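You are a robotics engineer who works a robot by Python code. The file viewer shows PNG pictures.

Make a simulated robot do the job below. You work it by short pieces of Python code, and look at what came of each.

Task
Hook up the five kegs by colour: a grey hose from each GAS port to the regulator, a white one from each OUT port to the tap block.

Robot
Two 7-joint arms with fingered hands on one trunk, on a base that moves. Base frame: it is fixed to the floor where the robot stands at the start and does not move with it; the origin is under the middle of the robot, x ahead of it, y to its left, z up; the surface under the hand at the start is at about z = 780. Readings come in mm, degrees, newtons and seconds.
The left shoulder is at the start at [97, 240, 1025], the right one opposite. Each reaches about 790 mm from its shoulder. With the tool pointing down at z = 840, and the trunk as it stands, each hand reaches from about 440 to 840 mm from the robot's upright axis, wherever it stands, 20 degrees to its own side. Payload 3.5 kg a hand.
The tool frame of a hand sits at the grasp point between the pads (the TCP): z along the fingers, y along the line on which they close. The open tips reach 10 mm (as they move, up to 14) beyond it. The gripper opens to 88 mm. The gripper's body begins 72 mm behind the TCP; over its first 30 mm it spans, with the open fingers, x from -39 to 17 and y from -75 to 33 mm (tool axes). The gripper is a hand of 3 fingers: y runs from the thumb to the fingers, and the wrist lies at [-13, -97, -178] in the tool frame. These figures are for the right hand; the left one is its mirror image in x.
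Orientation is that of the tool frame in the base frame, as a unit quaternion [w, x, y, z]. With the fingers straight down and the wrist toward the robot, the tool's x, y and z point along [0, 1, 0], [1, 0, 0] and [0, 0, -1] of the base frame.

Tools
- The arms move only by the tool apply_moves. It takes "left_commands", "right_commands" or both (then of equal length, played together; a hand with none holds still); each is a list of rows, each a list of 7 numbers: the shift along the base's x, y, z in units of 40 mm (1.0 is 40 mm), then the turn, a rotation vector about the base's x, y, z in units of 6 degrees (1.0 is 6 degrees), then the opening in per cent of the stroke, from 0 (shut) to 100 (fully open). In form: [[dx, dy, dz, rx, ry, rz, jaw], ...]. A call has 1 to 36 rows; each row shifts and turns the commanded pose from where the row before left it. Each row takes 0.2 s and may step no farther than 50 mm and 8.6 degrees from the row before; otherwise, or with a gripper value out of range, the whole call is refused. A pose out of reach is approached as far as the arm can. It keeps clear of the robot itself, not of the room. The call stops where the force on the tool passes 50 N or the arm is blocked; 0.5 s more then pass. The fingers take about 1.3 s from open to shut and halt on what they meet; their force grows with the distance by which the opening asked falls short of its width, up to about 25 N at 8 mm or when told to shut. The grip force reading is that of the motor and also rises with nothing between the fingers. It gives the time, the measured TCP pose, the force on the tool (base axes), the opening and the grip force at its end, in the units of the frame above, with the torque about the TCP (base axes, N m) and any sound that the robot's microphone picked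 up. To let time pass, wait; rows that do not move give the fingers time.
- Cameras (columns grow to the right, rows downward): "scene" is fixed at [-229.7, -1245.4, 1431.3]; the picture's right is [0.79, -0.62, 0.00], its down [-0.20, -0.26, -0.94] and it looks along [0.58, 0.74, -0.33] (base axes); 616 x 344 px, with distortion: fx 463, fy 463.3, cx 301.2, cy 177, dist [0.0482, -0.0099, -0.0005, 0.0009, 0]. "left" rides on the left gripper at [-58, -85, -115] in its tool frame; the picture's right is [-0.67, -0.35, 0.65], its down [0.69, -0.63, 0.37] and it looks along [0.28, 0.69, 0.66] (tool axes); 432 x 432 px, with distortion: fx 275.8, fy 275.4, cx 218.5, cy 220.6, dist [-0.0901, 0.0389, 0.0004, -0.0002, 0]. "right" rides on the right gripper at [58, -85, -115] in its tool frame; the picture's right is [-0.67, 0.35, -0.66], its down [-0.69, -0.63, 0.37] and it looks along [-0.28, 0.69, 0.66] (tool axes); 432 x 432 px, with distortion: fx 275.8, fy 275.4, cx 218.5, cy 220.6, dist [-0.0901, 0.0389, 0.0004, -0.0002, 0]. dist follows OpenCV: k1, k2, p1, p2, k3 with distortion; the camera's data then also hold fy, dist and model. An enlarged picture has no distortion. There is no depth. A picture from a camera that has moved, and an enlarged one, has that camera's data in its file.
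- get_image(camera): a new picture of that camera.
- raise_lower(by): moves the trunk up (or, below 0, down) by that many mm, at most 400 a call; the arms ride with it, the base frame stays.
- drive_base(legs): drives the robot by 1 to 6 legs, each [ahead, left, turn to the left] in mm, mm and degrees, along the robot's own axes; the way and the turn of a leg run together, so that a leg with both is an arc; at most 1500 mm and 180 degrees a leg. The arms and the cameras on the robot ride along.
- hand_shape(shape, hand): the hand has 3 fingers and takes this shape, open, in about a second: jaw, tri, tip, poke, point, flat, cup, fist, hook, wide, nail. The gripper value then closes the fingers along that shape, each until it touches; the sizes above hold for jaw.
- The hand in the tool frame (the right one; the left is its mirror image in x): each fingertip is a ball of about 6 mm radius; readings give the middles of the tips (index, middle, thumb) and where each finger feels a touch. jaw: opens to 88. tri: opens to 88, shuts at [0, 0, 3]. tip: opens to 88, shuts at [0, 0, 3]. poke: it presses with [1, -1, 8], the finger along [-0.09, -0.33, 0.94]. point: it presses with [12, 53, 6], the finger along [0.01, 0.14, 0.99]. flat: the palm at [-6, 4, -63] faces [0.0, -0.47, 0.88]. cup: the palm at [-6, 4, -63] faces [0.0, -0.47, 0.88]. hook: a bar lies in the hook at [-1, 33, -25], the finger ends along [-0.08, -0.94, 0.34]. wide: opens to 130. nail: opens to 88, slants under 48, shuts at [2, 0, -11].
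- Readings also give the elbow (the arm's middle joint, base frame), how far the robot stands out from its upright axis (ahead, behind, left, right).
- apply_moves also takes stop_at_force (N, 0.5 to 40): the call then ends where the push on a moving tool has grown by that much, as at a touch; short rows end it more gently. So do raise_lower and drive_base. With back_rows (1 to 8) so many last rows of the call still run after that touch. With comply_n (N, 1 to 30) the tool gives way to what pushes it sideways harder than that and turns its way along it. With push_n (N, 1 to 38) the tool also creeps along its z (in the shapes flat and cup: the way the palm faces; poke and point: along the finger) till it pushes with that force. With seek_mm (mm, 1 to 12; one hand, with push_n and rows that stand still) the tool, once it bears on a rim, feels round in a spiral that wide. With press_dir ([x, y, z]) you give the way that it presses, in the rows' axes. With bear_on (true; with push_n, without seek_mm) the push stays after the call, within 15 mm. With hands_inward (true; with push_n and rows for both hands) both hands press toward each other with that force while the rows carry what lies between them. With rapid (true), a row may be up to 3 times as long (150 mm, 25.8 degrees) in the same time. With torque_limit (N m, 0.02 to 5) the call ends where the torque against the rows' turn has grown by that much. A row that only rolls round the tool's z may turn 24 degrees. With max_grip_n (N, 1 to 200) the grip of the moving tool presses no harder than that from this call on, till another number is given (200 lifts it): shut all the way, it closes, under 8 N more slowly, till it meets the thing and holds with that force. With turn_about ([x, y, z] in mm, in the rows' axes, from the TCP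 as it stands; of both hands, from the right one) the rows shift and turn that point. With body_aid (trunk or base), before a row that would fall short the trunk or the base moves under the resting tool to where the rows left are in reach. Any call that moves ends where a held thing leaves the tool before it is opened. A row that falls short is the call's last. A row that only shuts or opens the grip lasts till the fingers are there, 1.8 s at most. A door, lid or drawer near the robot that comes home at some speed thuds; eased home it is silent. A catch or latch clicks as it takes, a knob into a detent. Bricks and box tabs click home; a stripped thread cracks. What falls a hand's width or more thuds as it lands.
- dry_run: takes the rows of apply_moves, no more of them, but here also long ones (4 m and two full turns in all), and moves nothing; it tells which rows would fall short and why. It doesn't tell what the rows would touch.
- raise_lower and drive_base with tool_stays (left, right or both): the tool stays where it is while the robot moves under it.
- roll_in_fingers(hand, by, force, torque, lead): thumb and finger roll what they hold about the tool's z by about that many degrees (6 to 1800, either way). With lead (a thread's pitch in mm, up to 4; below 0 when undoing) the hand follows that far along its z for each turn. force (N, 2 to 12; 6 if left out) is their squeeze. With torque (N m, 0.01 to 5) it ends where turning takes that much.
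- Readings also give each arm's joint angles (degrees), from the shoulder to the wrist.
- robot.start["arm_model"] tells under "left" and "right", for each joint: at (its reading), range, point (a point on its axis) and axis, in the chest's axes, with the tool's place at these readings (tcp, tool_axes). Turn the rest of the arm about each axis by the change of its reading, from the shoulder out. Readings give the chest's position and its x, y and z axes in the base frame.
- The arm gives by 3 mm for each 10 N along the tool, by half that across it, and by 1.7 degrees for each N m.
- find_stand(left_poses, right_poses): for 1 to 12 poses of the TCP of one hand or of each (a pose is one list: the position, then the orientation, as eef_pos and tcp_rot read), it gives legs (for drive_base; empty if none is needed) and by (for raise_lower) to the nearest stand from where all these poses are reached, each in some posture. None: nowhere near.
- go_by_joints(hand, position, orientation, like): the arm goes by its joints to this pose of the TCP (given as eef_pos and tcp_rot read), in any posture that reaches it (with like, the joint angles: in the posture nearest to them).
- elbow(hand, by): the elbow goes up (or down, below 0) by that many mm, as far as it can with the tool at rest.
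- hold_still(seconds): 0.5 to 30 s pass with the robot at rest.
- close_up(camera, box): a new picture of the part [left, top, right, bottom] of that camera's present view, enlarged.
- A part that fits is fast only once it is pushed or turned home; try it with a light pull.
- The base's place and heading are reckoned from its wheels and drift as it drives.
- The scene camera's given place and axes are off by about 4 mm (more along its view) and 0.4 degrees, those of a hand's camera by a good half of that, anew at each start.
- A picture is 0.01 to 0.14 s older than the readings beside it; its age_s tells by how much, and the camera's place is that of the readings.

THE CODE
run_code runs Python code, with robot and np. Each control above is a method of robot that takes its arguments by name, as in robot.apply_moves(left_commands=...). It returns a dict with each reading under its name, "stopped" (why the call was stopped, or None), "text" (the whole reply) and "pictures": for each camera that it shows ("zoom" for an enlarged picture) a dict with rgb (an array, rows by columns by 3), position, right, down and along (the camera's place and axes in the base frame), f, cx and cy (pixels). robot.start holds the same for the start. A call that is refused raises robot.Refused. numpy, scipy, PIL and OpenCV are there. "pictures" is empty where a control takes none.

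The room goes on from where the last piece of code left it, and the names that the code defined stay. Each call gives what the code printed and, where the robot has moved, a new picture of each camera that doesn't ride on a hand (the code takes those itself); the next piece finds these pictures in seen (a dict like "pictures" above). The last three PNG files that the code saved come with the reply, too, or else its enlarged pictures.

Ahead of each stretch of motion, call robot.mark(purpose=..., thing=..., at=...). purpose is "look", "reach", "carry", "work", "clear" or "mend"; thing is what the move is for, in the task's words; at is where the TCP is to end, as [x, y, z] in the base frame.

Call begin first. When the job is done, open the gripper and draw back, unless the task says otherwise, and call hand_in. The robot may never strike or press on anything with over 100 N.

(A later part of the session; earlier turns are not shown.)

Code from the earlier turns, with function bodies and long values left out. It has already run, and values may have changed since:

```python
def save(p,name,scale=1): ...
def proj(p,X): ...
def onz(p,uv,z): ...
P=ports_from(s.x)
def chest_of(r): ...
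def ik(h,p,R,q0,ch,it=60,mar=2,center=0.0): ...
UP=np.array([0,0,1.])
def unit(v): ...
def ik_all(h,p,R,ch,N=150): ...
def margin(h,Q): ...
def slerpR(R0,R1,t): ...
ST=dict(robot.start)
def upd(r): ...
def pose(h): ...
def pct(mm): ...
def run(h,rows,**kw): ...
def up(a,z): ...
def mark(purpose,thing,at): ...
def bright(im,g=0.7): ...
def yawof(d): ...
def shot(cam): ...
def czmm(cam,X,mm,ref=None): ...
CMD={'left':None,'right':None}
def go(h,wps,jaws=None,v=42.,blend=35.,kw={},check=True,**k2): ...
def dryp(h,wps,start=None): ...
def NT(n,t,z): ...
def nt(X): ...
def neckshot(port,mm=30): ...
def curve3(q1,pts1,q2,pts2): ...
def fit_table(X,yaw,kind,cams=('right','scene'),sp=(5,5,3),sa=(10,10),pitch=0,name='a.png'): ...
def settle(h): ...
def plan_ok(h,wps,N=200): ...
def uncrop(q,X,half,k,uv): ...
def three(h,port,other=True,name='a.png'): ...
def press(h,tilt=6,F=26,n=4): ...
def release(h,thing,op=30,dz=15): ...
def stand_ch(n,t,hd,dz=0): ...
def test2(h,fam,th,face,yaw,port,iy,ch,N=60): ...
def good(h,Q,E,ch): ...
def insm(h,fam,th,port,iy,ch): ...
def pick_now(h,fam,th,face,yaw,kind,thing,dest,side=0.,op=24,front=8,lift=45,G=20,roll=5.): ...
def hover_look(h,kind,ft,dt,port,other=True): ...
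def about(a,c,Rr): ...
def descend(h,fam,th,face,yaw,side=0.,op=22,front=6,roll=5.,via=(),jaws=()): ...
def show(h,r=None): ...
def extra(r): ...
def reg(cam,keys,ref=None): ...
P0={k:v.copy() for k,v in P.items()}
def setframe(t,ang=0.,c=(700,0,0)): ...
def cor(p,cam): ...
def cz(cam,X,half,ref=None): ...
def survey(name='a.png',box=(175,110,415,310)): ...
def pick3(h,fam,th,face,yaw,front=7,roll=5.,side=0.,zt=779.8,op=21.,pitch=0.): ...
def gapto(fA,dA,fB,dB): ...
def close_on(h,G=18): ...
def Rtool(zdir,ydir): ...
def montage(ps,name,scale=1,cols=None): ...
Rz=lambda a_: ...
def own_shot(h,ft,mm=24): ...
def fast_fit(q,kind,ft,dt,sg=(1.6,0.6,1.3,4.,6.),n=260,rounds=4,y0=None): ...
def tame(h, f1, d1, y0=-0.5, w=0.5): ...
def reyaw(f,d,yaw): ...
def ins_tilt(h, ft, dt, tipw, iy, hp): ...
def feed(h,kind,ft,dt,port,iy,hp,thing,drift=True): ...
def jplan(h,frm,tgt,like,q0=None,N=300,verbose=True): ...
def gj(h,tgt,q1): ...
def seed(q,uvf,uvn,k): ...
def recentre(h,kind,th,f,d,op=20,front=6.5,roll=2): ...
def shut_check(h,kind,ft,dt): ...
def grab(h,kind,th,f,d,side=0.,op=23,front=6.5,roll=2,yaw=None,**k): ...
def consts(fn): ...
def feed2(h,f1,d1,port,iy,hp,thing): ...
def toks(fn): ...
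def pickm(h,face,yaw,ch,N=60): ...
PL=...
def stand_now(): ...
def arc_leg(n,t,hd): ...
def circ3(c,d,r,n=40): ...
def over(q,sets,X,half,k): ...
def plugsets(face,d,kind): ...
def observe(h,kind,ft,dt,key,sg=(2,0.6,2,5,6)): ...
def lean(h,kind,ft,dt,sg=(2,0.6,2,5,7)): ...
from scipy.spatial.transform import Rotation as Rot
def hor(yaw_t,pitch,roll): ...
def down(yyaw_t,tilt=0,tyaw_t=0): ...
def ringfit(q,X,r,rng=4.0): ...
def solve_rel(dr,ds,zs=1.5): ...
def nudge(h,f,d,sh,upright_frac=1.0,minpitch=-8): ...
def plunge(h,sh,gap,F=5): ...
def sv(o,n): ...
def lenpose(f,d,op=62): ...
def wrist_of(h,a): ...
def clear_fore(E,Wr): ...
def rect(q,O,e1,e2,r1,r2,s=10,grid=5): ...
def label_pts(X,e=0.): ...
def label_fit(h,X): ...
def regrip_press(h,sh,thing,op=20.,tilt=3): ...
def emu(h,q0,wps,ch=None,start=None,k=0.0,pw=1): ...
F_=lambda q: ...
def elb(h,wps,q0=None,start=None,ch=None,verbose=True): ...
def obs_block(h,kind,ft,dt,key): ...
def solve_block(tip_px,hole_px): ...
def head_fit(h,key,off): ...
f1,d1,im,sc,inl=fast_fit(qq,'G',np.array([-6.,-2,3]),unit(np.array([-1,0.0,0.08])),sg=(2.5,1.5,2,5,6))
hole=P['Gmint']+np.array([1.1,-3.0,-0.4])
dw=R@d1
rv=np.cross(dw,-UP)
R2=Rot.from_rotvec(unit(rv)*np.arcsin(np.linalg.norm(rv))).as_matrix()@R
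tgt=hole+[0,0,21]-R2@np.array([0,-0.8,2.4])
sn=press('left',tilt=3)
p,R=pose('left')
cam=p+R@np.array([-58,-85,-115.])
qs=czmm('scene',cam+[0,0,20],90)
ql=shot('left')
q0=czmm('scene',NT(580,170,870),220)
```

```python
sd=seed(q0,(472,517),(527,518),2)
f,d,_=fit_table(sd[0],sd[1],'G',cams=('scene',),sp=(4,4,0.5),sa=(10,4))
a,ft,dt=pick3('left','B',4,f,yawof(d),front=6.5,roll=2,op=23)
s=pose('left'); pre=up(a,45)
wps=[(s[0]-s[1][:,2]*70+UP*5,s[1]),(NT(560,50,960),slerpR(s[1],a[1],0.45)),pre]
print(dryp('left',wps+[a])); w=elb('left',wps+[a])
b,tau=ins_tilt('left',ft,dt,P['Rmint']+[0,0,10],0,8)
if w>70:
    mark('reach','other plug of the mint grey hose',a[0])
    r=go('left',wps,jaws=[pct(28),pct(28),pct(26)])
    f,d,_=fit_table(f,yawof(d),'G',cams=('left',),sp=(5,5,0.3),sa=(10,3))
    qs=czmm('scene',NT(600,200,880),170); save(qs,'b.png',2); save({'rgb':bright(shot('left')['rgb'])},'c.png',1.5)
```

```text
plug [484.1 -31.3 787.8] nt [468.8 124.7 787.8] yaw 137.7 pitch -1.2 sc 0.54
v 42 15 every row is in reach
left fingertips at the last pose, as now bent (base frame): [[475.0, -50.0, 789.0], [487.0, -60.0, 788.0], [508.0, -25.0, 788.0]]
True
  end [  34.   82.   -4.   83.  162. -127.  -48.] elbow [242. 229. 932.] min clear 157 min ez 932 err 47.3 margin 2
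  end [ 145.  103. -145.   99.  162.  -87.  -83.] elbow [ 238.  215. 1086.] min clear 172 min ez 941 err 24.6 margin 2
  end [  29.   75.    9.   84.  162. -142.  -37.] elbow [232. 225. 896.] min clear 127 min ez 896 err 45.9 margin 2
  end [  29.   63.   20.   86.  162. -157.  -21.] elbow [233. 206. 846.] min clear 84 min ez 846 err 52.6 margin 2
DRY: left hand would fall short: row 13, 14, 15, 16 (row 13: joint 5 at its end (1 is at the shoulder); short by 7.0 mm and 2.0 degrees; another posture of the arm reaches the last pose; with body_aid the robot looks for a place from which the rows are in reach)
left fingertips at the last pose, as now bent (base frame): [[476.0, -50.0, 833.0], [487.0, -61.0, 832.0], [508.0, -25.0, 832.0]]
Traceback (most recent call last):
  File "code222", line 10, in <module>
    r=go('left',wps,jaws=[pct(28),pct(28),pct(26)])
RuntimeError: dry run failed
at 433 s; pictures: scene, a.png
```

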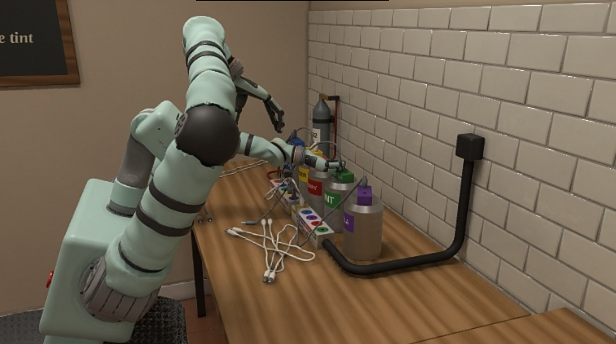

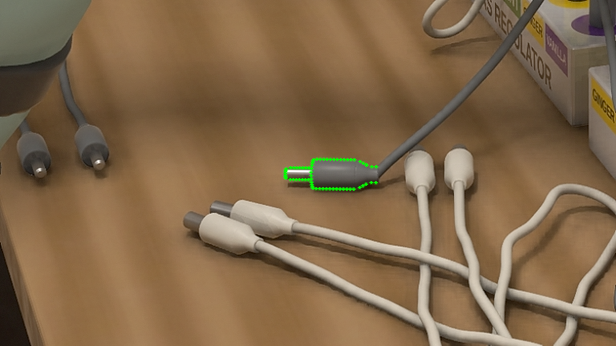

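```python
s=pose('left'); back=(s[0]-s[1][:,2]*60+UP*5,s[1])
b,tau=ins_tilt('left',ft,dt,P['Rmint']+[0,0,10],0,8)
carry=[up(a,50),(NT(530,215,880),slerpR(a[1],b[1],0.7)),(NT(590,265,880),b[1]),b,up(b,-26)]
for yw,pt in ((-15,8),(-25,15),(-30,30)):
    wps=[back,(NT(625,10,1000),hor(yw,pt,0)),(NT(540,70,930),slerpR(hor(yw,pt,0),a[1],0.6)),pre]
    print('==',yw,pt); print(dryp('left',wps+[a])); elb('left',wps+[a]); elb('left',wps+[a]+carry)
```

```text
== -15 8
v 42 17 every row is in reach
left fingertips at the last pose, as now bent (base frame): [[475.0, -50.0, 788.0], [487.0, -61.0, 787.0], [507.0, -25.0, 788.0]]
True
  end [-36. 138.  14.  77. -36.  99.  17.] elbow [ 303.  150. 1112.] min clear 184 min ez 1052 err 0.2 margin 9
  end [-39. 134.  22.  76. -42.  99.  20.] elbow [ 295.  162. 1102.] min clear 184 min ez 1058 err 0.2 margin 12
  end [-40. 133.  24.  76. -44. 100.  21.] elbow [ 293.  166. 1099.] min clear 184 min ez 1058 err 0.2 margin 12
  end [-44. 131.  31.  76. -49. 101.  24.] elbow [ 288.  174. 1091.] min clear 184 min ez 1061 err 0.2 margin 12
  end [ 65. 105. -83.  80.  51.  47. -57.] elbow [ 226.  232. 1034.] min clear 100 min ez 1034 err 0.2 margin 9
  end [ 21.  57.  30.  78. -83.  50.  24.] elbow [198. 200. 817.] min clear 59 min ez 817 err 0.2 margin 12
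  end [ 20.  58.  29.  78. -81.  49.  24.] elbow [196. 202. 820.] min clear 61 min ez 820 err 0.2 margin 12
  end [ 19.  60.  27.  78. -77.  47.  23.] elbow [192. 207. 827.] min clear 67 min ez 827 err 0.2 margin 12
== -25 15
v 42 17 every row is in reach
left fingertips at the last pose, as now bent (base frame): [[475.0, -50.0, 789.0], [487.0, -61.0, 787.0], [507.0, -25.0, 788.0]]
True
  end [-35. 141.   9.  77. -32.  98.  14.] elbow [ 309.  140. 1118.] min clear 184 min ez 1084 err 0.2 margin 6
  end [-64. 117.  68.  92. 162. -91. -78.] elbow [ 238.  212. 1067.] min clear 184 min ez 1067 err 17.5 margin 2
  end [-35. 140.  11.  77. -34.  98.  15.] elbow [ 307.  144. 1115.] min clear 184 min ez 1084 err 0.2 margin 7
  end [-64. 117.  68.  92. 162. -91. -78.] elbow [ 238.  212. 1067.] min clear 184 min ez 1067 err 17.5 margin 2
  end [ 64. 105. -82.  80.  51.  47. -57.] elbow [ 226.  232. 1034.] min clear 100 min ez 1034 err 0.2 margin 6
  end [  34.   42.   47.   79.  106.  -74. -119.] elbow [246. 145. 771.] min clear 15 min ez 764 err 17.5 margin 2
  end [ 75. 105. -94.  80.  52.  48. -58.] elbow [ 229.  230. 1038.] min clear 100 min ez 1038 err 0.2 margin 7
  end [  34.   42.   48.   79.  105.  -75. -119.] elbow [248. 143. 770.] min clear 13 min ez 764 err 17.5 margin 2
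== -30 30
v 42 17 every row is in reach
left fingertips at the last pose, as now bent (base frame): [[476.0, -50.0, 788.0], [487.0, -61.0, 787.0], [508.0, -25.0, 787.0]]
True
  end [-64. 117.  68.  92. 162. -91. -78.] elbow [ 238.  212. 1067.] min clear 184 min ez 1067 err 15.6 margin 2
  end [-64. 117.  68.  92. 162. -91. -78.] elbow [ 238.  212. 1067.] min clear 184 min ez 1067 err 15.6 margin 2
  end [-64. 117.  68.  92. 162. -91. -78.] elbow [ 238.  212. 1067.] min clear 184 min ez 1067 err 15.6 margin 2
  end [-64. 117.  68.  92. 162. -91. -78.] elbow [ 238.  212. 1067.] min clear 184 min ez 1067 err 15.6 margin 2
  end [  35.   42.   48.   79.  105.  -75. -118.] elbow [251. 141. 769.] min clear 12 min ez 759 err 16.0 margin 2
  end [  34.   42.   47.   79.  106.  -74. -119.] elbow [246. 145. 771.] min clear 15 min ez 764 err 16.0 margin 2
  end [  35.   42.   48.   79.  105.  -75. -119.] elbow [249. 142. 770.] min clear 13 min ez 764 err 16.0 margin 2
  end [  34.   42.   48.   79.  105.  -75. -119.] elbow [248. 143. 770.] min clear 13 min ez 764 err 16.0 margin 2
at 433 s; pictures: scene
```

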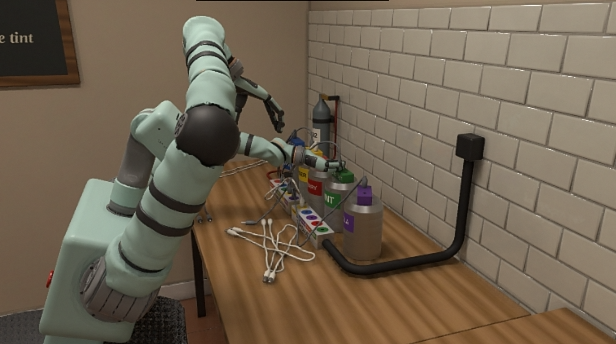

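```python
PL3={'m2':(f[:2],yawof(d)),'W3':PL['W3'],'W4':PL['W4'],'W5':PL['W5']}
for (n,t,hd) in [(5,-40,5),(5,0,0),(5,40,-8),(5,40,0),(5,80,-10),(-30,20,-5),(-30,60,-8)]:
  for dz in (0,):
    ch=stand_ch(n,t,hd,dz)
    print(f'{n:3d}{t:5d}{hd:5.0f}',*[f'{k} {pickm("left",xy,yw,ch,50):3d}' for k,(xy,yw) in PL3.items()],'|',*[f'{k[:4]} {max(insm("left","B",3,k,iy,ch) for iy in (-18.6,-5)):3d}' for k in ('Rmint','Osoda','Ovanilla','Ocherry','Tsoda','Tvanilla','Tmint')])
```

```text
5  -40    5 m2  51 W3  35 W4  46 W5  32 | Rmin  52 Osod  69 Ovan  35 Oche  58 Tsod  43 Tvan  45 Tmin  53
  5    0    0 m2  46 W3  37 W4  42 W5  30 | Rmin  44 Osod  67 Ovan  36 Oche  52 Tsod  39 Tvan  43 Tmin  53
  5   40   -8 m2  39 W3  40 W4  37 W5  33 | Rmin  35 Osod  63 Ovan  43 Oche  44 Tsod  34 Tvan  39 Tmin  50
  5   40    0 m2  47 W3  36 W4  45 W5  23 | Rmin  40 Osod  69 Ovan  26 Oche  53 Tsod  42 Tvan  48 Tmin  46
  5   80  -10 m2  38 W3  40 W4  38 W5  28 | Rmin  31 Osod  56 Ovan  37 Oche  44 Tsod  36 Tvan  42 Tmin  53
-30   20   -5 m2  50 W3  34 W4  47 W5  34 | Rmin  46 Osod  66 Ovan  37 Oche  57 Tsod  43 Tvan  47 Tmin  56
-30   60   -8 m2  48 W3  35 W4  47 W5  30 | Rmin  41 Osod  70 Ovan  32 Oche  55 Tsod  43 Tvan  49 Tmin  53
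at 433 s; pictures: none, as the robot has not moved
```

```python
sn_,hd_=stand_now(); print(sn_,hd_)
dv=NT(-20,10,0)-NT(sn_[0],sn_[1],0); print(dv)
tgt=(a[0]-dv+[0,0,60],a[1]); print(nt(tgt[0]))
ch=chest_of(ST); chB=(ch[0]+dv+[0,0,0],ch[1])
back=(s[0]-s[1][:,2]*60+UP*5,s[1])
for mids in ([(NT(610,-60,975),hor(-15,25,0))],[(NT(620,-50,990),hor(-20,8,0)),(NT(540,-130,930),slerpR(hor(-20,8,0),a[1],0.55))],[(NT(600,-70,960),slerpR(s[1],a[1],0.45))]):
    wps=[back]+mids+[tgt]; print('=='); dryp('left',wps); elb('left',wps)
Q,E=ik_all('left',*tgt,ch,300); last=[]
for k in np.argsort(Q[:,0]):
    m=float(margin('left',Q[k][None])[0])
    if m>12 and all(abs(Q[k]-l).max()>25 for l in last):
        last.append(Q[k]); w=elb('left',[a]+carry,q0=Q[k],ch=chB,verbose=False); print(Q[k].round(),nt(E[k]).round(),round(m),'carry clear',round(w))
```

```text
[   0.1 -282.8    0. ] -3.099999999999998
[ 74.3 284.    0. ]
[ 499.4 -173.4  850.9]
==
v 42 15 left hand would fall short: row 15 (row 15: joint 1, 2, 5 at its end (1 is at the shoulder); short by 5.0 mm and 3.0 degrees; another posture of the arm reaches the last pose; with body_aid the robot looks for a place from which the rows are in reach)
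left fingertips at the last pose, as now bent (base frame): [[401.0, -334.0, 849.0], [413.0, -344.0, 847.0], [433.0, -309.0, 848.0]]
  end [-64. 145.  89.  96. 162. -78. -48.] elbow [ 352.  119. 1066.] min clear 244 min ez 1066 err 5.1 margin 2
  end [-64. 145.  89.  96. 162. -78. -48.] elbow [ 352.  119. 1066.] min clear 244 min ez 1066 err 5.1 margin 2
  end [-64. 145.  89.  96. 162. -78. -48.] elbow [ 352.  119. 1066.] min clear 244 min ez 1066 err 5.1 margin 2
  end [-64. 145.  89.  96. 162. -78. -48.] elbow [ 352.  119. 1066.] min clear 244 min ez 1066 err 5.1 margin 2
==
v 42 17 left hand would fall short: row 17 (row 17: joint 2 at its end (1 is at the shoulder); short by 5.0 mm and 2.0 degrees; another posture of the arm reaches the last pose; with body_aid the robot looks for a place from which the rows are in reach)
left fingertips at the last pose, as now bent (base frame): [[401.0, -334.0, 848.0], [413.0, -345.0, 847.0], [433.0, -309.0, 848.0]]
  end [-64. 145.  88.  94. -59.  80.  84.] elbow [ 352.  119. 1066.] min clear 244 min ez 1066 err 6.2 margin 2
  end [-64. 145.  88.  94. -59.  80.  84.] elbow [ 352.  119. 1066.] min clear 244 min ez 1066 err 6.2 margin 2
  end [-64. 145.  88.  94. -59.  80.  84.] elbow [ 352.  119. 1066.] min clear 244 min ez 1066 err 6.2 margin 2
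  end [-64. 145.  88.  94. -59.  80.  84.] elbow [ 352.  119. 1066.] min clear 244 min ez 1066 err 6.2 margin 2
==
v 42 14 left hand would fall short: row 14 (row 14: joint 1, 2, 5 at its end (1 is at the shoulder); short by 6.0 mm and 2.0 degrees; another posture of the arm reaches the last pose; with body_aid the robot looks for a place from which the rows are in reach)
left fingertips at the last pose, as now bent (base frame): [[401.0, -334.0, 848.0], [413.0, -345.0, 847.0], [433.0, -309.0, 847.0]]
  end [-64. 145.  89.  96. 162. -78. -48.] elbow [ 352.  119. 1066.] min clear 244 min ez 1066 err 5.1 margin 2
  end [-64. 145.  89.  96. 162. -78. -48.] elbow [ 352.  119. 1066.] min clear 244 min ez 1066 err 5.1 margin 2
  end [-64. 145.  89.  96. 162. -78. -48.] elbow [ 352.  119. 1066.] min clear 244 min ez 1066 err 5.1 margin 2
  end [-64. 145.  89.  96. 162. -78. -48.] elbow [ 352.  119. 1066.] min clear 244 min ez 1066 err 5.1 margin 2
[  68.   38.  -10.  101. -143.  149.   76.] [395.  52. 840.] 15 carry clear 0
[  71.   48.  -20.  101.  152. -129.    1.] [394.  87. 873.] 12 carry clear 0
[  72.   49.  -22.  101. -118.  126.   90.] [394.  92. 880.] 38 carry clear 0
[  82.   62.  -42.  102.  151. -104.  -19.] [390. 126. 947.] 13 carry clear 36
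[ 84.  64. -46. 102. -90. 100.  96.] [389. 129. 959.] 42 carry clear 0
[101.  72. -72. 102. -72.  85.  93.] [ 383.  134. 1025.] 42 carry clear 0
[120.  73. -97. 103. -56.  75.  87.] [ 378.  122. 1081.] 41 carry clear 0
[ 137.   69. -122.  102.  -38.   68.   76.] [ 373.   95. 1134.] 25 carry clear 0
at 433 s; pictures: scene
```

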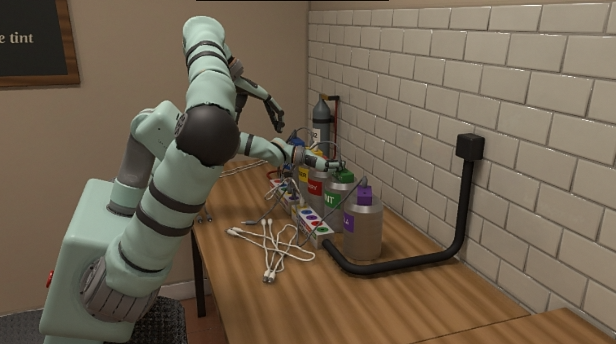

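```python
for nb in (-20,-60):
  dv=NT(nb,10,0)-NT(sn_[0],sn_[1],0); chB=stand_ch(nb,10,-3,0)
  for iy in (-18,-5):
    b,tau=ins_tilt('left',ft,dt,P['Rmint']+[0,0,10],iy,8)
    carry=[up(a,50),(NT(560,210,890),slerpR(a[1],b[1],0.55)),(NT(610,265,885),slerpR(a[1],b[1],0.95)),b,up(b,-26)]
    q0=ik('left',*a,np.array([137,69,-122,102,-38,68,76.]),chB)[0]; print(nb,iy,q0.round()); elb('left',carry,q0=q0,ch=chB)
```

```text
-20 -18 [ 118.   59. -122.   94.  -35.   58.   69.]
  end [  49.   79.  -52.  100. -101.  -14.  101.] elbow [243. 503. 976.] min clear 100 min ez 976 err 0.2 margin 26
  end [ 33.  64. -21.  99. -69.  10.  43.] elbow [216. 487. 895.] min clear 100 min ez 895 err 0.2 margin 25
  end [ 55.  81. -60. 100. -94. -18.  99.] elbow [250. 503. 993.] min clear 100 min ez 993 err 0.2 margin 26
  end [ 32.  61. -18.  99. -78.  13.  47.] elbow [214. 482. 883.] min clear 100 min ez 883 err 0.2 margin 25
-20 -5 [ 118.   59. -122.   94.  -35.   58.   69.]
  end [  29.   52.  -13.  106. -159.   22.  116.] elbow [207. 457. 844.] min clear 76 min ez 844 err 15.3 margin 2
  end [  30.   54.  -15.  106. -162.   21.  121.] elbow [209. 462. 851.] min clear 80 min ez 851 err 16.3 margin 2
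  end [  30.   53.  -14.  106. -160.   22.  118.] elbow [208. 459. 847.] min clear 78 min ez 847 err 15.3 margin 2
  end [  30.   53.  -15.  106. -161.   21.  120.] elbow [209. 461. 850.] min clear 80 min ez 850 err 15.3 margin 2
-60 -18 [ 115.   54. -120.   82.  -35.   66.   63.]
  end [ 42.  63. -29.  89. -49.  12.  23.] elbow [211. 473. 904.] min clear 100 min ez 904 err 0.2 margin 27
  end [ 43.  63. -30.  89. -43.  11.  19.] elbow [212. 474. 908.] min clear 100 min ez 908 err 0.2 margin 27
  end [ 42.  62. -27.  89. -54.  13.  26.] elbow [210. 471. 900.] min clear 100 min ez 900 err 0.2 margin 27
  end [ 43.  63. -29.  89. -46.  12.  21.] elbow [211. 474. 906.] min clear 100 min ez 906 err 0.2 margin 27
-60 -5 [ 115.   54. -120.   82.  -35.   66.   63.]
  end [  38.   54.  -20.   96. -157.   17.  120.] elbow [202. 451. 862.] min clear 89 min ez 862 err 0.2 margin 2
  end [ 106.   71. -127.   97.  -40.  -52.   92.] elbow [ 295.  433. 1089.] min clear 100 min ez 1089 err 0.2 margin 2
  end [  38.   55.  -21.   96. -159.   17.  124.] elbow [204. 454. 867.] min clear 92 min ez 867 err 0.2 margin 3
  end [ 106.   72. -126.   97.  -40.  -52.   91.] elbow [ 295.  434. 1088.] min clear 100 min ez 1088 err 0.2 margin 2
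at 433 s; pictures: none, as the robot has not moved
```

```python
SB=(-30,55,-4)
dv=NT(SB[0],SB[1],0)-NT(sn_[0],sn_[1],0); Rd=Rz(SB[2]-hd_); c0=NT(sn_[0],sn_[1],0)
def before(pz): return (Rd.T@(pz[0]-c0-dv)+c0,Rd.T@pz[1])
tgt=before(up(a,50)); tgt=(tgt[0]+[0,0,0],tgt[1]); print(nt(tgt[0]))
back=(s[0]-s[1][:,2]*85+UP*12,s[1]); print(dryp('left',[back]))
q0=emu('left',ST['left_joint angles'],[back],k=3,pw=3)[-1,:7]; print(q0.round())
q1=jplan('left',back,tgt,np.array([125,72,-105,100,-50,72,83.]),q0=q0)
```

```text
[ 508.3 -210.4  840.9]
v 42 3 every row is in reach
left fingertips at the last pose, as now bent (base frame): [[645.0, -222.0, 1005.0], [647.0, -223.0, 1021.0], [651.0, -183.0, 1014.0]]
True
[ -11.  122.   28.  108.  138.   10. -114.]
q1 [ 123.   66. -103.  100.  -51.   69.   89.]
  tcp [ 677.   13. 1012.] wrist [ 488.   76. 1052.] elbow [ 234.  195. 1115.] cam [542.  77. 973.]
  tcp [ 676.   58. 1037.] wrist [ 481.  113. 1049.] elbow [ 216.  212. 1097.] cam [542. 103. 976.]
  tcp [ 673.   75. 1048.] wrist [ 480.  136. 1036.] elbow [ 209.  225. 1072.] cam [544. 111. 970.]
  tcp [ 670.   63. 1045.] wrist [ 486.  144. 1015.] elbow [ 214.  232. 1044.] cam [548.  99. 958.]
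  tcp [ 665.   22. 1035.] wrist [501. 134. 993.] elbow [ 232.  232. 1019.] cam [549.  69. 944.]
  tcp [ 651.  -42. 1018.] wrist [521. 107. 976.] elbow [ 260.  225. 1000.] cam [545.  28. 930.]
  tcp [ 624. -117.  994.] wrist [542.  67. 967.] elbow [294. 210. 993.] cam [535. -15. 919.]
  tcp [ 584. -184.  960.] wrist [559.  17. 967.] elbow [330. 187. 998.] cam [521. -51. 914.]
  tcp [ 542. -227.  917.] wrist [570. -35. 976.] elbow [ 362.  159. 1017.] cam [508. -76. 917.]
  tcp [ 512. -236.  872.] wrist [573. -84. 992.] elbow [ 386.  126. 1048.] cam [501. -94. 931.]
  tcp [ 508. -210.  841.] wrist [ 571. -125. 1014.] elbow [ 398.   91. 1090.] cam [ 497. -109.  957.]
at 433 s; pictures: scene
```

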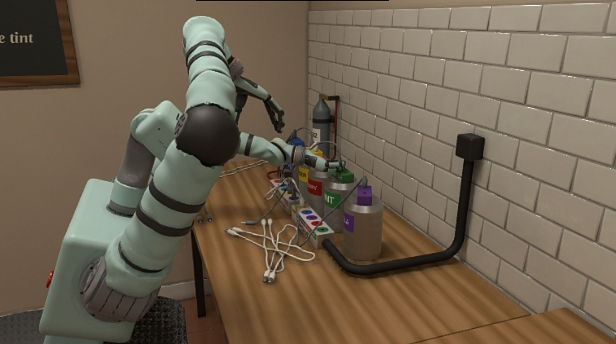

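```python
print(toks(gj))
mark('clear','grey hose plug in mint GAS',back[0])
r=go('left',[back],jaws=[pct(27)])
q1=jplan('left',pose('left'),tgt,np.array([125,72,-105,100,-50,72,83.]))
mark('reach','other plug of the mint grey hose',a[0])
r=gj('left',tgt,q1)
```

```text
upd + NULL robot go_by_joints + NULL|self h, tgt 0 BINARY_SUBSCR GET_ITER x SWAP BUILD_LIST SWAP GET_ITER to L2 x float + NULL x CALL LIST_APPEND to L1 END_FOR SWAP x R2q + NULL tgt 1 BINARY_SUBSCR CALL q1 GET_ITER x SWAP BUILD_LIST SWAP GET_ITER to L4 x float + NULL x CALL LIST_APPEND to L3 END_FOR SWAP x ('hand', 'position', 'orientation', 'like') CALL_KW CALL r show + NULL h CALL extra + NULL r CALL None CMD h STORE_SUBSCR r RETURN_VALUE SWAP SWAP x RERAISE SWAP SWAP x RERAISE
t 434.9  l p [645.8, -202.0, 1012.9] F [0.0, -0.4, -0.2] w 27.4 gf 0.0 q [-14, 122, 30, 108, 137, 10, -114] ez 1116
   | stops so far: 1
   err [-0.1  1.3  1. ] ang 0.00 rows 4
q1 [ 122.   65. -103.   98.  -50.   68.   88.]
  tcp [ 676.   15. 1013.] wrist [ 488.   77. 1053.] elbow [ 234.  195. 1119.] cam [541.  78. 974.]
  tcp [ 674.   63. 1040.] wrist [ 479.  116. 1052.] elbow [ 213.  212. 1103.] cam [540. 108. 979.]
  tcp [ 669.   84. 1050.] wrist [ 476.  143. 1039.] elbow [ 203.  226. 1078.] cam [540. 119. 973.]
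  tcp [ 666.   75. 1046.] wrist [ 481.  153. 1017.] elbow [ 207.  234. 1050.] cam [543. 110. 960.]
  tcp [ 662.   35. 1033.] wrist [495. 144. 994.] elbow [ 224.  234. 1023.] cam [545.  81. 943.]
  tcp [ 651.  -30. 1014.] wrist [516. 117. 975.] elbow [ 252.  227. 1003.] cam [542.  38. 928.]
  tcp [ 626. -106.  989.] wrist [538.  75. 964.] elbow [287. 212. 994.] cam [533.  -7. 916.]
  tcp [ 587. -178.  956.] wrist [557.  23. 964.] elbow [325. 188. 999.] cam [520. -46. 911.]
  tcp [ 544. -224.  915.] wrist [569. -32. 974.] elbow [ 359.  159. 1018.] cam [508. -74. 914.]
  tcp [ 513. -236.  871.] wrist [573. -83. 991.] elbow [ 384.  124. 1051.] cam [500. -93. 930.]
  tcp [ 508. -210.  841.] wrist [ 571. -125. 1014.] elbow [ 396.   88. 1094.] cam [ 497. -109.  957.]
t 439.2  l p [414.8, -362.4, 840.8] F [-0.3, -0.9, 0.7] w 27.4 gf 0.0 q [123, 66, -102, 100, -51, 69, 90] ez 1094
   | stops so far: 1
at 439 s; pictures: scene
```

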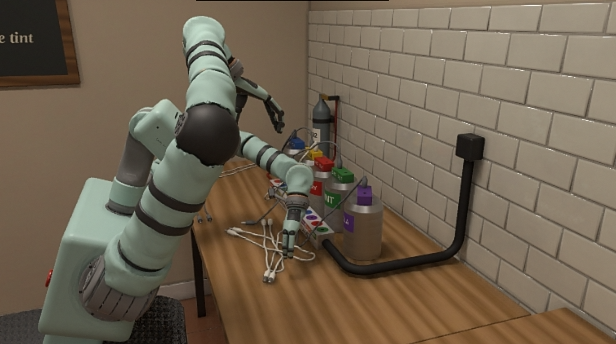

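```python
r=robot.raise_lower(by=40); upd(r)
r=robot.drive_base(legs=[arc_leg(*SB)]); upd(r); CMD['left']=None; CMD['right']=None
print(r['stopped'],stand_now(),nt(pose('left')[0]),ST['left_joint angles'])
save(shot('right'),'a.png',2); qs=czmm('scene',NT(620,150,880),220); save(qs,'c.png',2)
o=reg('right',['Ocherry','Gcherry','Omint','Tcherry','Tmint'])
```

```text
None (array([-31.5,  47.6,   0. ]), -3.8999999999999986) [478.6 108.4 881. ] [104.6, 61.7, -84.7, 93.6, -64.8, 77.4, 91.4]
Traceback (most recent call last):
  File "code229", line 5, in <module>
    o=reg('right',['Ocherry','Gcherry','Omint','Tcherry','Tmint'])
  File "code79", line 11, in reg
    v,u=np.unravel_index(gs.argmin(),gs.shape); hh=hole(q,(u,v),int(7.5*ppm)); out[k]=(q,hh); print(k,onz(q,hh,P[k][2])-P[k])
                                                   ~~~~^^^^^^^^^^^^^^^^^^^^^^
TypeError: 'numpy.ndarray' object is not callable
at 443 s; pictures: scene, a.png, c.png
```

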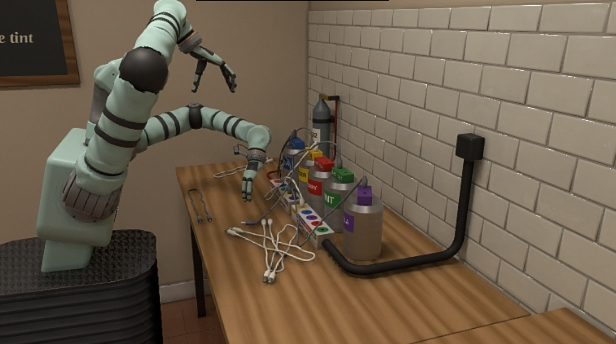

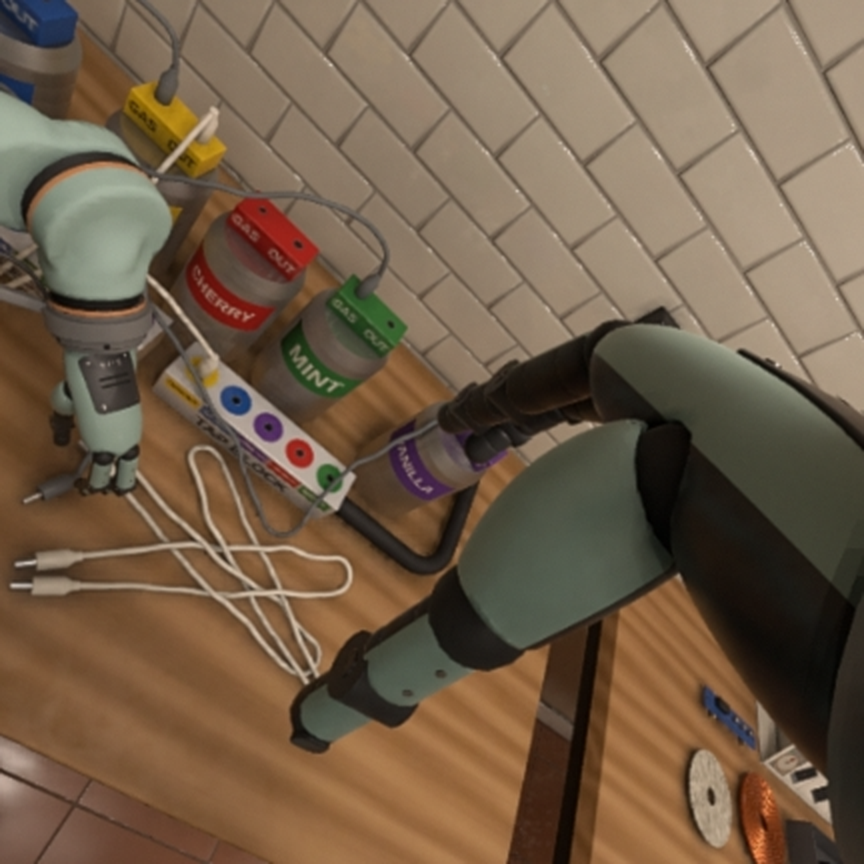

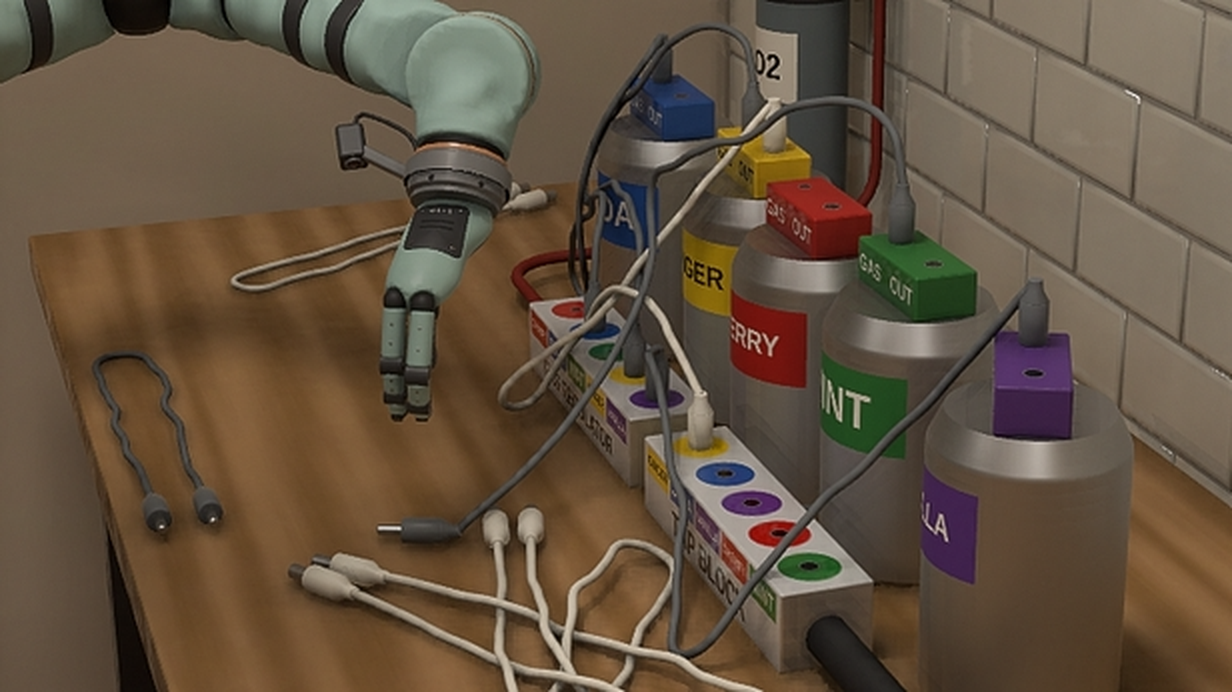

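```python
def reg2(keys,apply=True,rng=9):
    D=[]
    for k in keys:
        q=czmm('right',P[k],14); r_=3.2 if k[0] in 'GR' else 4.75
        h_,sc=ringfit(q,P[k],r_,rng); dX=onz(q,proj(q,P[k][None])[0]+h_,P[k][2])-P[k]; print(k,dX.round(1),'%.0f'%sc)
        if sc>12: D.append(dX)
    m=np.median(D,0); cur=(P['Tsoda']-P0['Tsoda'])
    if apply: setframe(cur+m,0.0); print('frame',(cur+m).round(1))
    return m
reg2(['Ocherry','Omint','Tsoda','Tvanilla','Tcherry'])
f,d,_=fit_table(f,yawof(d),'G',cams=('right','scene'),sp=(5,5,0.4),sa=(6,2))
f,d,_=fit_table(f,yawof(d),'G',cams=('left',),sp=(3,3,0.3),sa=(4,1.5),name='b.png')
```

```text
Ocherry [-2.6 -8.2  0. ] 40
Omint [-3.4 -7.6  0. ] 33
Tsoda [-2.5 -7.3  0. ] 40
Tvanilla [-2.8 -7.   0. ] 39
Tcherry [-3.2 -7.   0. ] 40
frame [-3.9 -5.4  0. ]
plug [481.9 -37.9 787.5] nt [468.8 117.8 787.5] yaw 139.5 pitch -0.5 sc 0.47
plug [482.9 -40.1 787.3] nt [470.5 116.  787.3] yaw 140.1 pitch -1.0 sc 0.48
at 443 s; pictures: a.png, b.png
```

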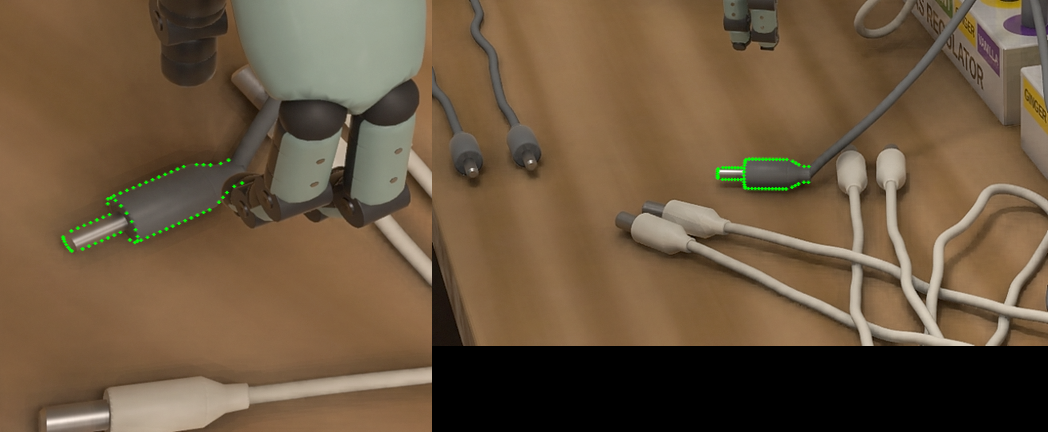

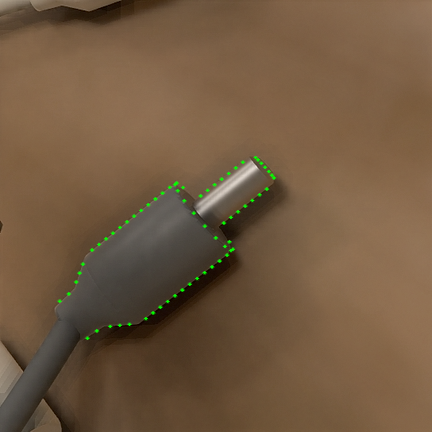

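```python
f=f-d*0.4
a,ft,dt=pick3('left','B',4,f,yawof(d),front=6.8,roll=2,op=23)
mark('reach','other plug of the mint grey hose',a[0])
res=grab('left','G',4,f,d,side=0,op=24,front=6.8,roll=2)
print(res)
OFF=np.array([0.6,-2.4,-0.3])
FT,DT,_=res; IY=-20
b,tau=ins_tilt('left',FT,DT,P['Rmint']+OFF+[0,0,9],IY,8); s=pose('left')
W=(NT(590,290,880),slerpR(s[1],b[1],0.9))
wps=[up(s,45),(NT(530,225,885),slerpR(s[1],b[1],0.4)),W]
print(elb('left',wps+[b,up(b,-26)])); dryp('left',wps+[b,up(b,-26)])
```

```text
t 444.2  l p [490.4, -47.1, 793.2] F [-0.1, -0.7, -0.4] w 26.0 gf 0.1 q [95, 58, -87, 92, -66, 68, 91] ez 1048
   | stops so far: 1
   err [-1.7  1.4  0.8] ang 0.50 rows 6
t 445.0  l p [490.8, -48.4, 790.0] F [1.2, 0.5, 4.4] w 26.6 gf 0.0 q [95, 58, -87, 91, -66, 68, 91] ez 1048
   | left_touch: [-, -, [0.0, -20.8, 9.5]]
   | stops so far: 1
   above nominal -0.9 xy [-1.3  0.1]
t 446.3  l p [491.3, -48.4, 790.1] F [0.0, -0.7, 0.0] w 11.8 gf 6.4 q [95, 58, -87, 91, -66, 68, 91] ez 1048
   | left_touch: [[-4.9, 6.5, 2.9], [9.8, 5.3, 2.4], [-0.3, -10.3, 4.2]]
   | stops so far: 1
inhand [-13.1  -2.7   3.6] yaw 0.2 pitch 4.9 z0 2.5 y0 -2.8 sc 0.227 [0.74]
grip ok
(array([-12.4,  -1.6,   5.3]), array([-1. ,  0. ,  0.1]), True)
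  end [ 40.  65. -32.  99. -84.   4.  63.] elbow [237. 512. 911.] min clear 100 min ez 911 err 0.2 margin 27
  end [ 46.  70. -43.  99. -94.  -4.  82.] elbow [247. 519. 940.] min clear 100 min ez 940 err 0.2 margin 27
  end [ 47.  71. -45.  99. -91.  -6.  81.] elbow [249. 520. 946.] min clear 100 min ez 946 err 0.2 margin 27
  end [ 47.  70. -43.  99. -92.  -5.  81.] elbow [248. 519. 942.] min clear 100 min ez 942 err 0.2 margin 27
100.34506045532191
v 42 14 every row is in reach
left fingertips at the last pose, as now bent (base frame): [[701.0, 30.0, 837.0], [702.0, 29.0, 852.0], [708.0, 52.0, 842.0]]
at 446 s; pictures: scene, a.png
```

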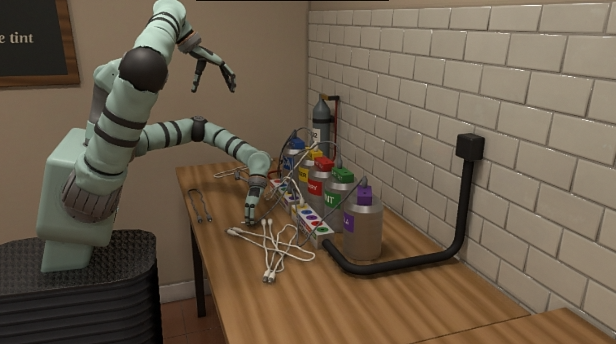

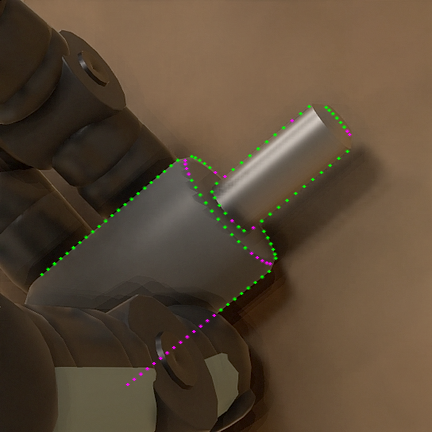

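```python
FT=np.array([-13.0,-1.5,3.8])
mark('carry','grey hose plug to the regulator mint port',b[0])
r=go('left',wps,kw=dict(max_grip_n=14))
f2,d1,dw=lean('left','G',FT,DT,sg=(2,0.6,1.5,4,6))
qs=czmm('scene',NT(630,250,870),130); save(qs,'a.png',2); ql=shot('left'); save({'rgb':bright(ql['rgb'])},'b.png',2); qr=czmm('right',NT(630,250,870),140); save(qr,'c.png',2)
```

```text
t 450.4  l p [651.3, 87.0, 879.7] F [-0.2, 0.7, 0.1] w 10.4 gf 13.9 q [64, 94, -68, 116, -76, -12, 89] ez 1063
   | left_touch: [[-5.1, 5.9, 2.7], [9.3, 5.8, 3.2], [-1.3, -9.3, 3.2]]
   | stops so far: 1
   err [-0.4  0.3 -0.3] ang 0.42 rows 14
inhand [-12.   -1.5   5.3] yaw 1.4 pitch 4.0 z0 4.4 y0 -1.8 sc 0.222 [0.73]
dir [-0.203, 0.076, -0.976]
at 451 s; pictures: scene, a.png, b.png, c.png
```

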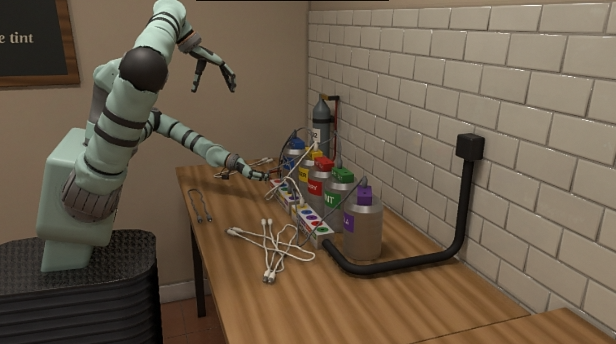

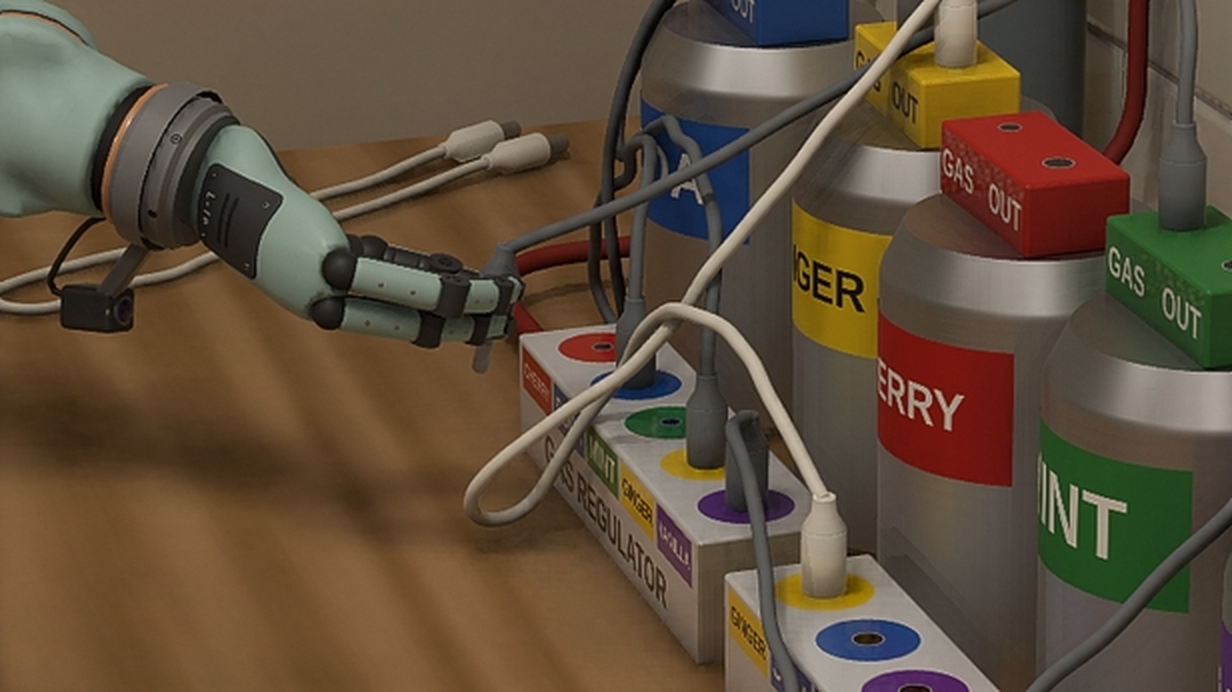

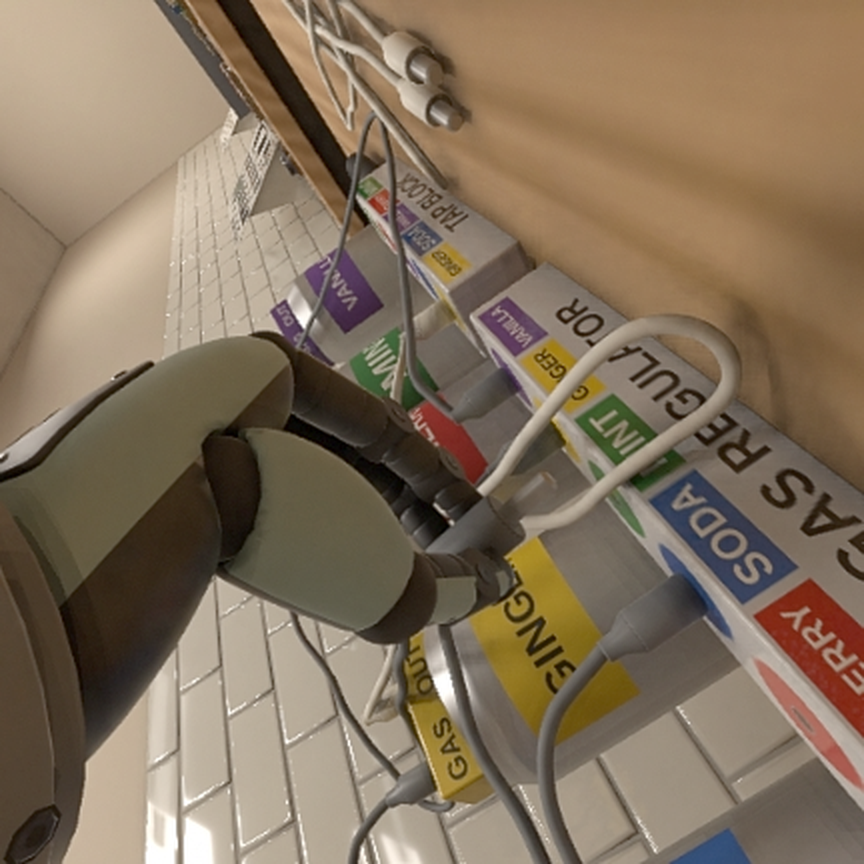

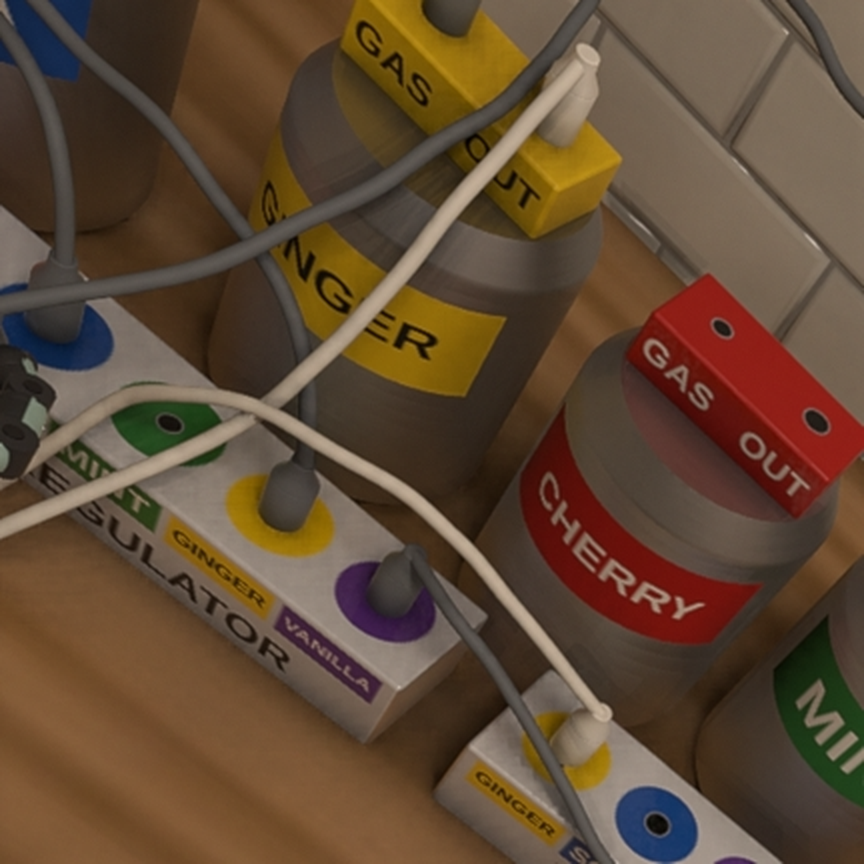

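```python
A_s=np.array([(760,215),(700,290),(655,345),(600,390),(540,430),(490,470),(470,500),(485,518)])/2
A_l=np.array([(480,492),(520,445),(560,395),(600,350),(650,325),(700,328),(728,355)])/2
B_s=np.array([(500,518),(540,495),(575,440),(610,385),(640,335),(675,312),(715,320)])/2
B_l=np.array([(728,355),(728,395),(690,430),(640,462),(590,500),(555,522),(520,525)])/2
A_r=np.array([(400,275),(330,345),(255,418),(170,460),(80,495),(0,530)])/2
B_r=np.array([(25,460),(80,420),(140,395),(200,395),(260,408),(330,450)])/2
print('keg leg'); 
for c in curve3(qs,A_s,ql,A_l): print(c)
for c in curve3(qr,A_r,qs,A_s): print('r',c)
print('tap leg')
for c in curve3(qs,B_s,ql,B_l): print(c)
for c in curve3(qr,B_r,qs,B_s): print('r',c)
print(nt(P['Rmint']),nt(pose('left')[0]))
```

```text
keg leg
[]
[]
[array([640., 239., 872.])]
[array([620., 249., 853.])]
[array([600., 260., 836.])]
[array([582., 270., 817.])]
[array([577., 282., 801.]), array([577., 283., 801.]), array([580., 293., 797.])]
[array([583., 283., 793.])]
r []
r [array([668., 232., 909.])]
r [array([644., 235., 881.])]
r [array([623., 245., 857.])]
r [array([602., 257., 839.])]
r [array([583., 267., 820.])]
tap leg
[array([591., 289., 790.])]
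[array([607., 290., 797.])]
[array([620., 283., 821.])]
[array([632., 276., 844.])]
[array([641., 264., 867.])]
[]
[]
r [array([616., 285., 813.])]
r [array([628., 279., 835.]), array([628., 278., 836.])]
r [array([637., 267., 858.])]
r [array([641., 252., 874.])]
r [array([645., 235., 886.])]
r [array([645., 210., 893.])]
[653.2 264.7 830.8] [589.5 290.2 879.7]
at 451 s; pictures: none, as the robot has not moved
```

```python
b,tau=ins_tilt('left',f2,d1,P['Rmint']+OFF+[0,0,8],IY,7.5); print(tau,nt(b[0])); zt=b[0][2]
wps=[(NT(622,293,zt+6),b[1]),(NT(640,288,zt+5),b[1]),(NT(649,270,zt+3),b[1]),b]
r=go('left',wps,v=16,blend=8)
f2,d1=obs_block('left','G',f2,d1,'Rmint')
qr=czmm('right',P['Rmint']+[0,0,10],40); save(qr,'b.png',2); save(czmm('scene',NT(640,250,860),70),'c.png',1.5)
```

```text
3.4779525695201707 [650.8 261.5 866.4]
t 452.5  l p [700.7, 40.2, 867.1] F [-0.5, 0.8, 1.6] w 7.7 gf 14.0 q [65, 80, -68, 104, -70, -18, 76] ez 1015
   | left_touch: [[-6.2, 6.3, 4.3], [8.7, 5.6, 2.5], [-0.5, -8.7, 3.2]]
   | stops so far: 1
   err [ 0.5 -0.1  0.7] ang 0.41 rows 8
inhand [-11.7  -0.6   4.7] yaw 1.2 pitch 7.1 z0 3.2 y0 -0.8 sc 0.202 [0.77]
dir [-0.004, 0.005, -1.0]
label: lateral 1.8 dz 1.2 sc 26.0 dir [0.81, 0.59, 0.0]
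tip-port model [-0.1 -0.3  8.9] pitch 7.4
scene: tip px [366. 349.] hole px [366. 465.]
at 453 s; pictures: scene, a.png, b.png, c.png
```

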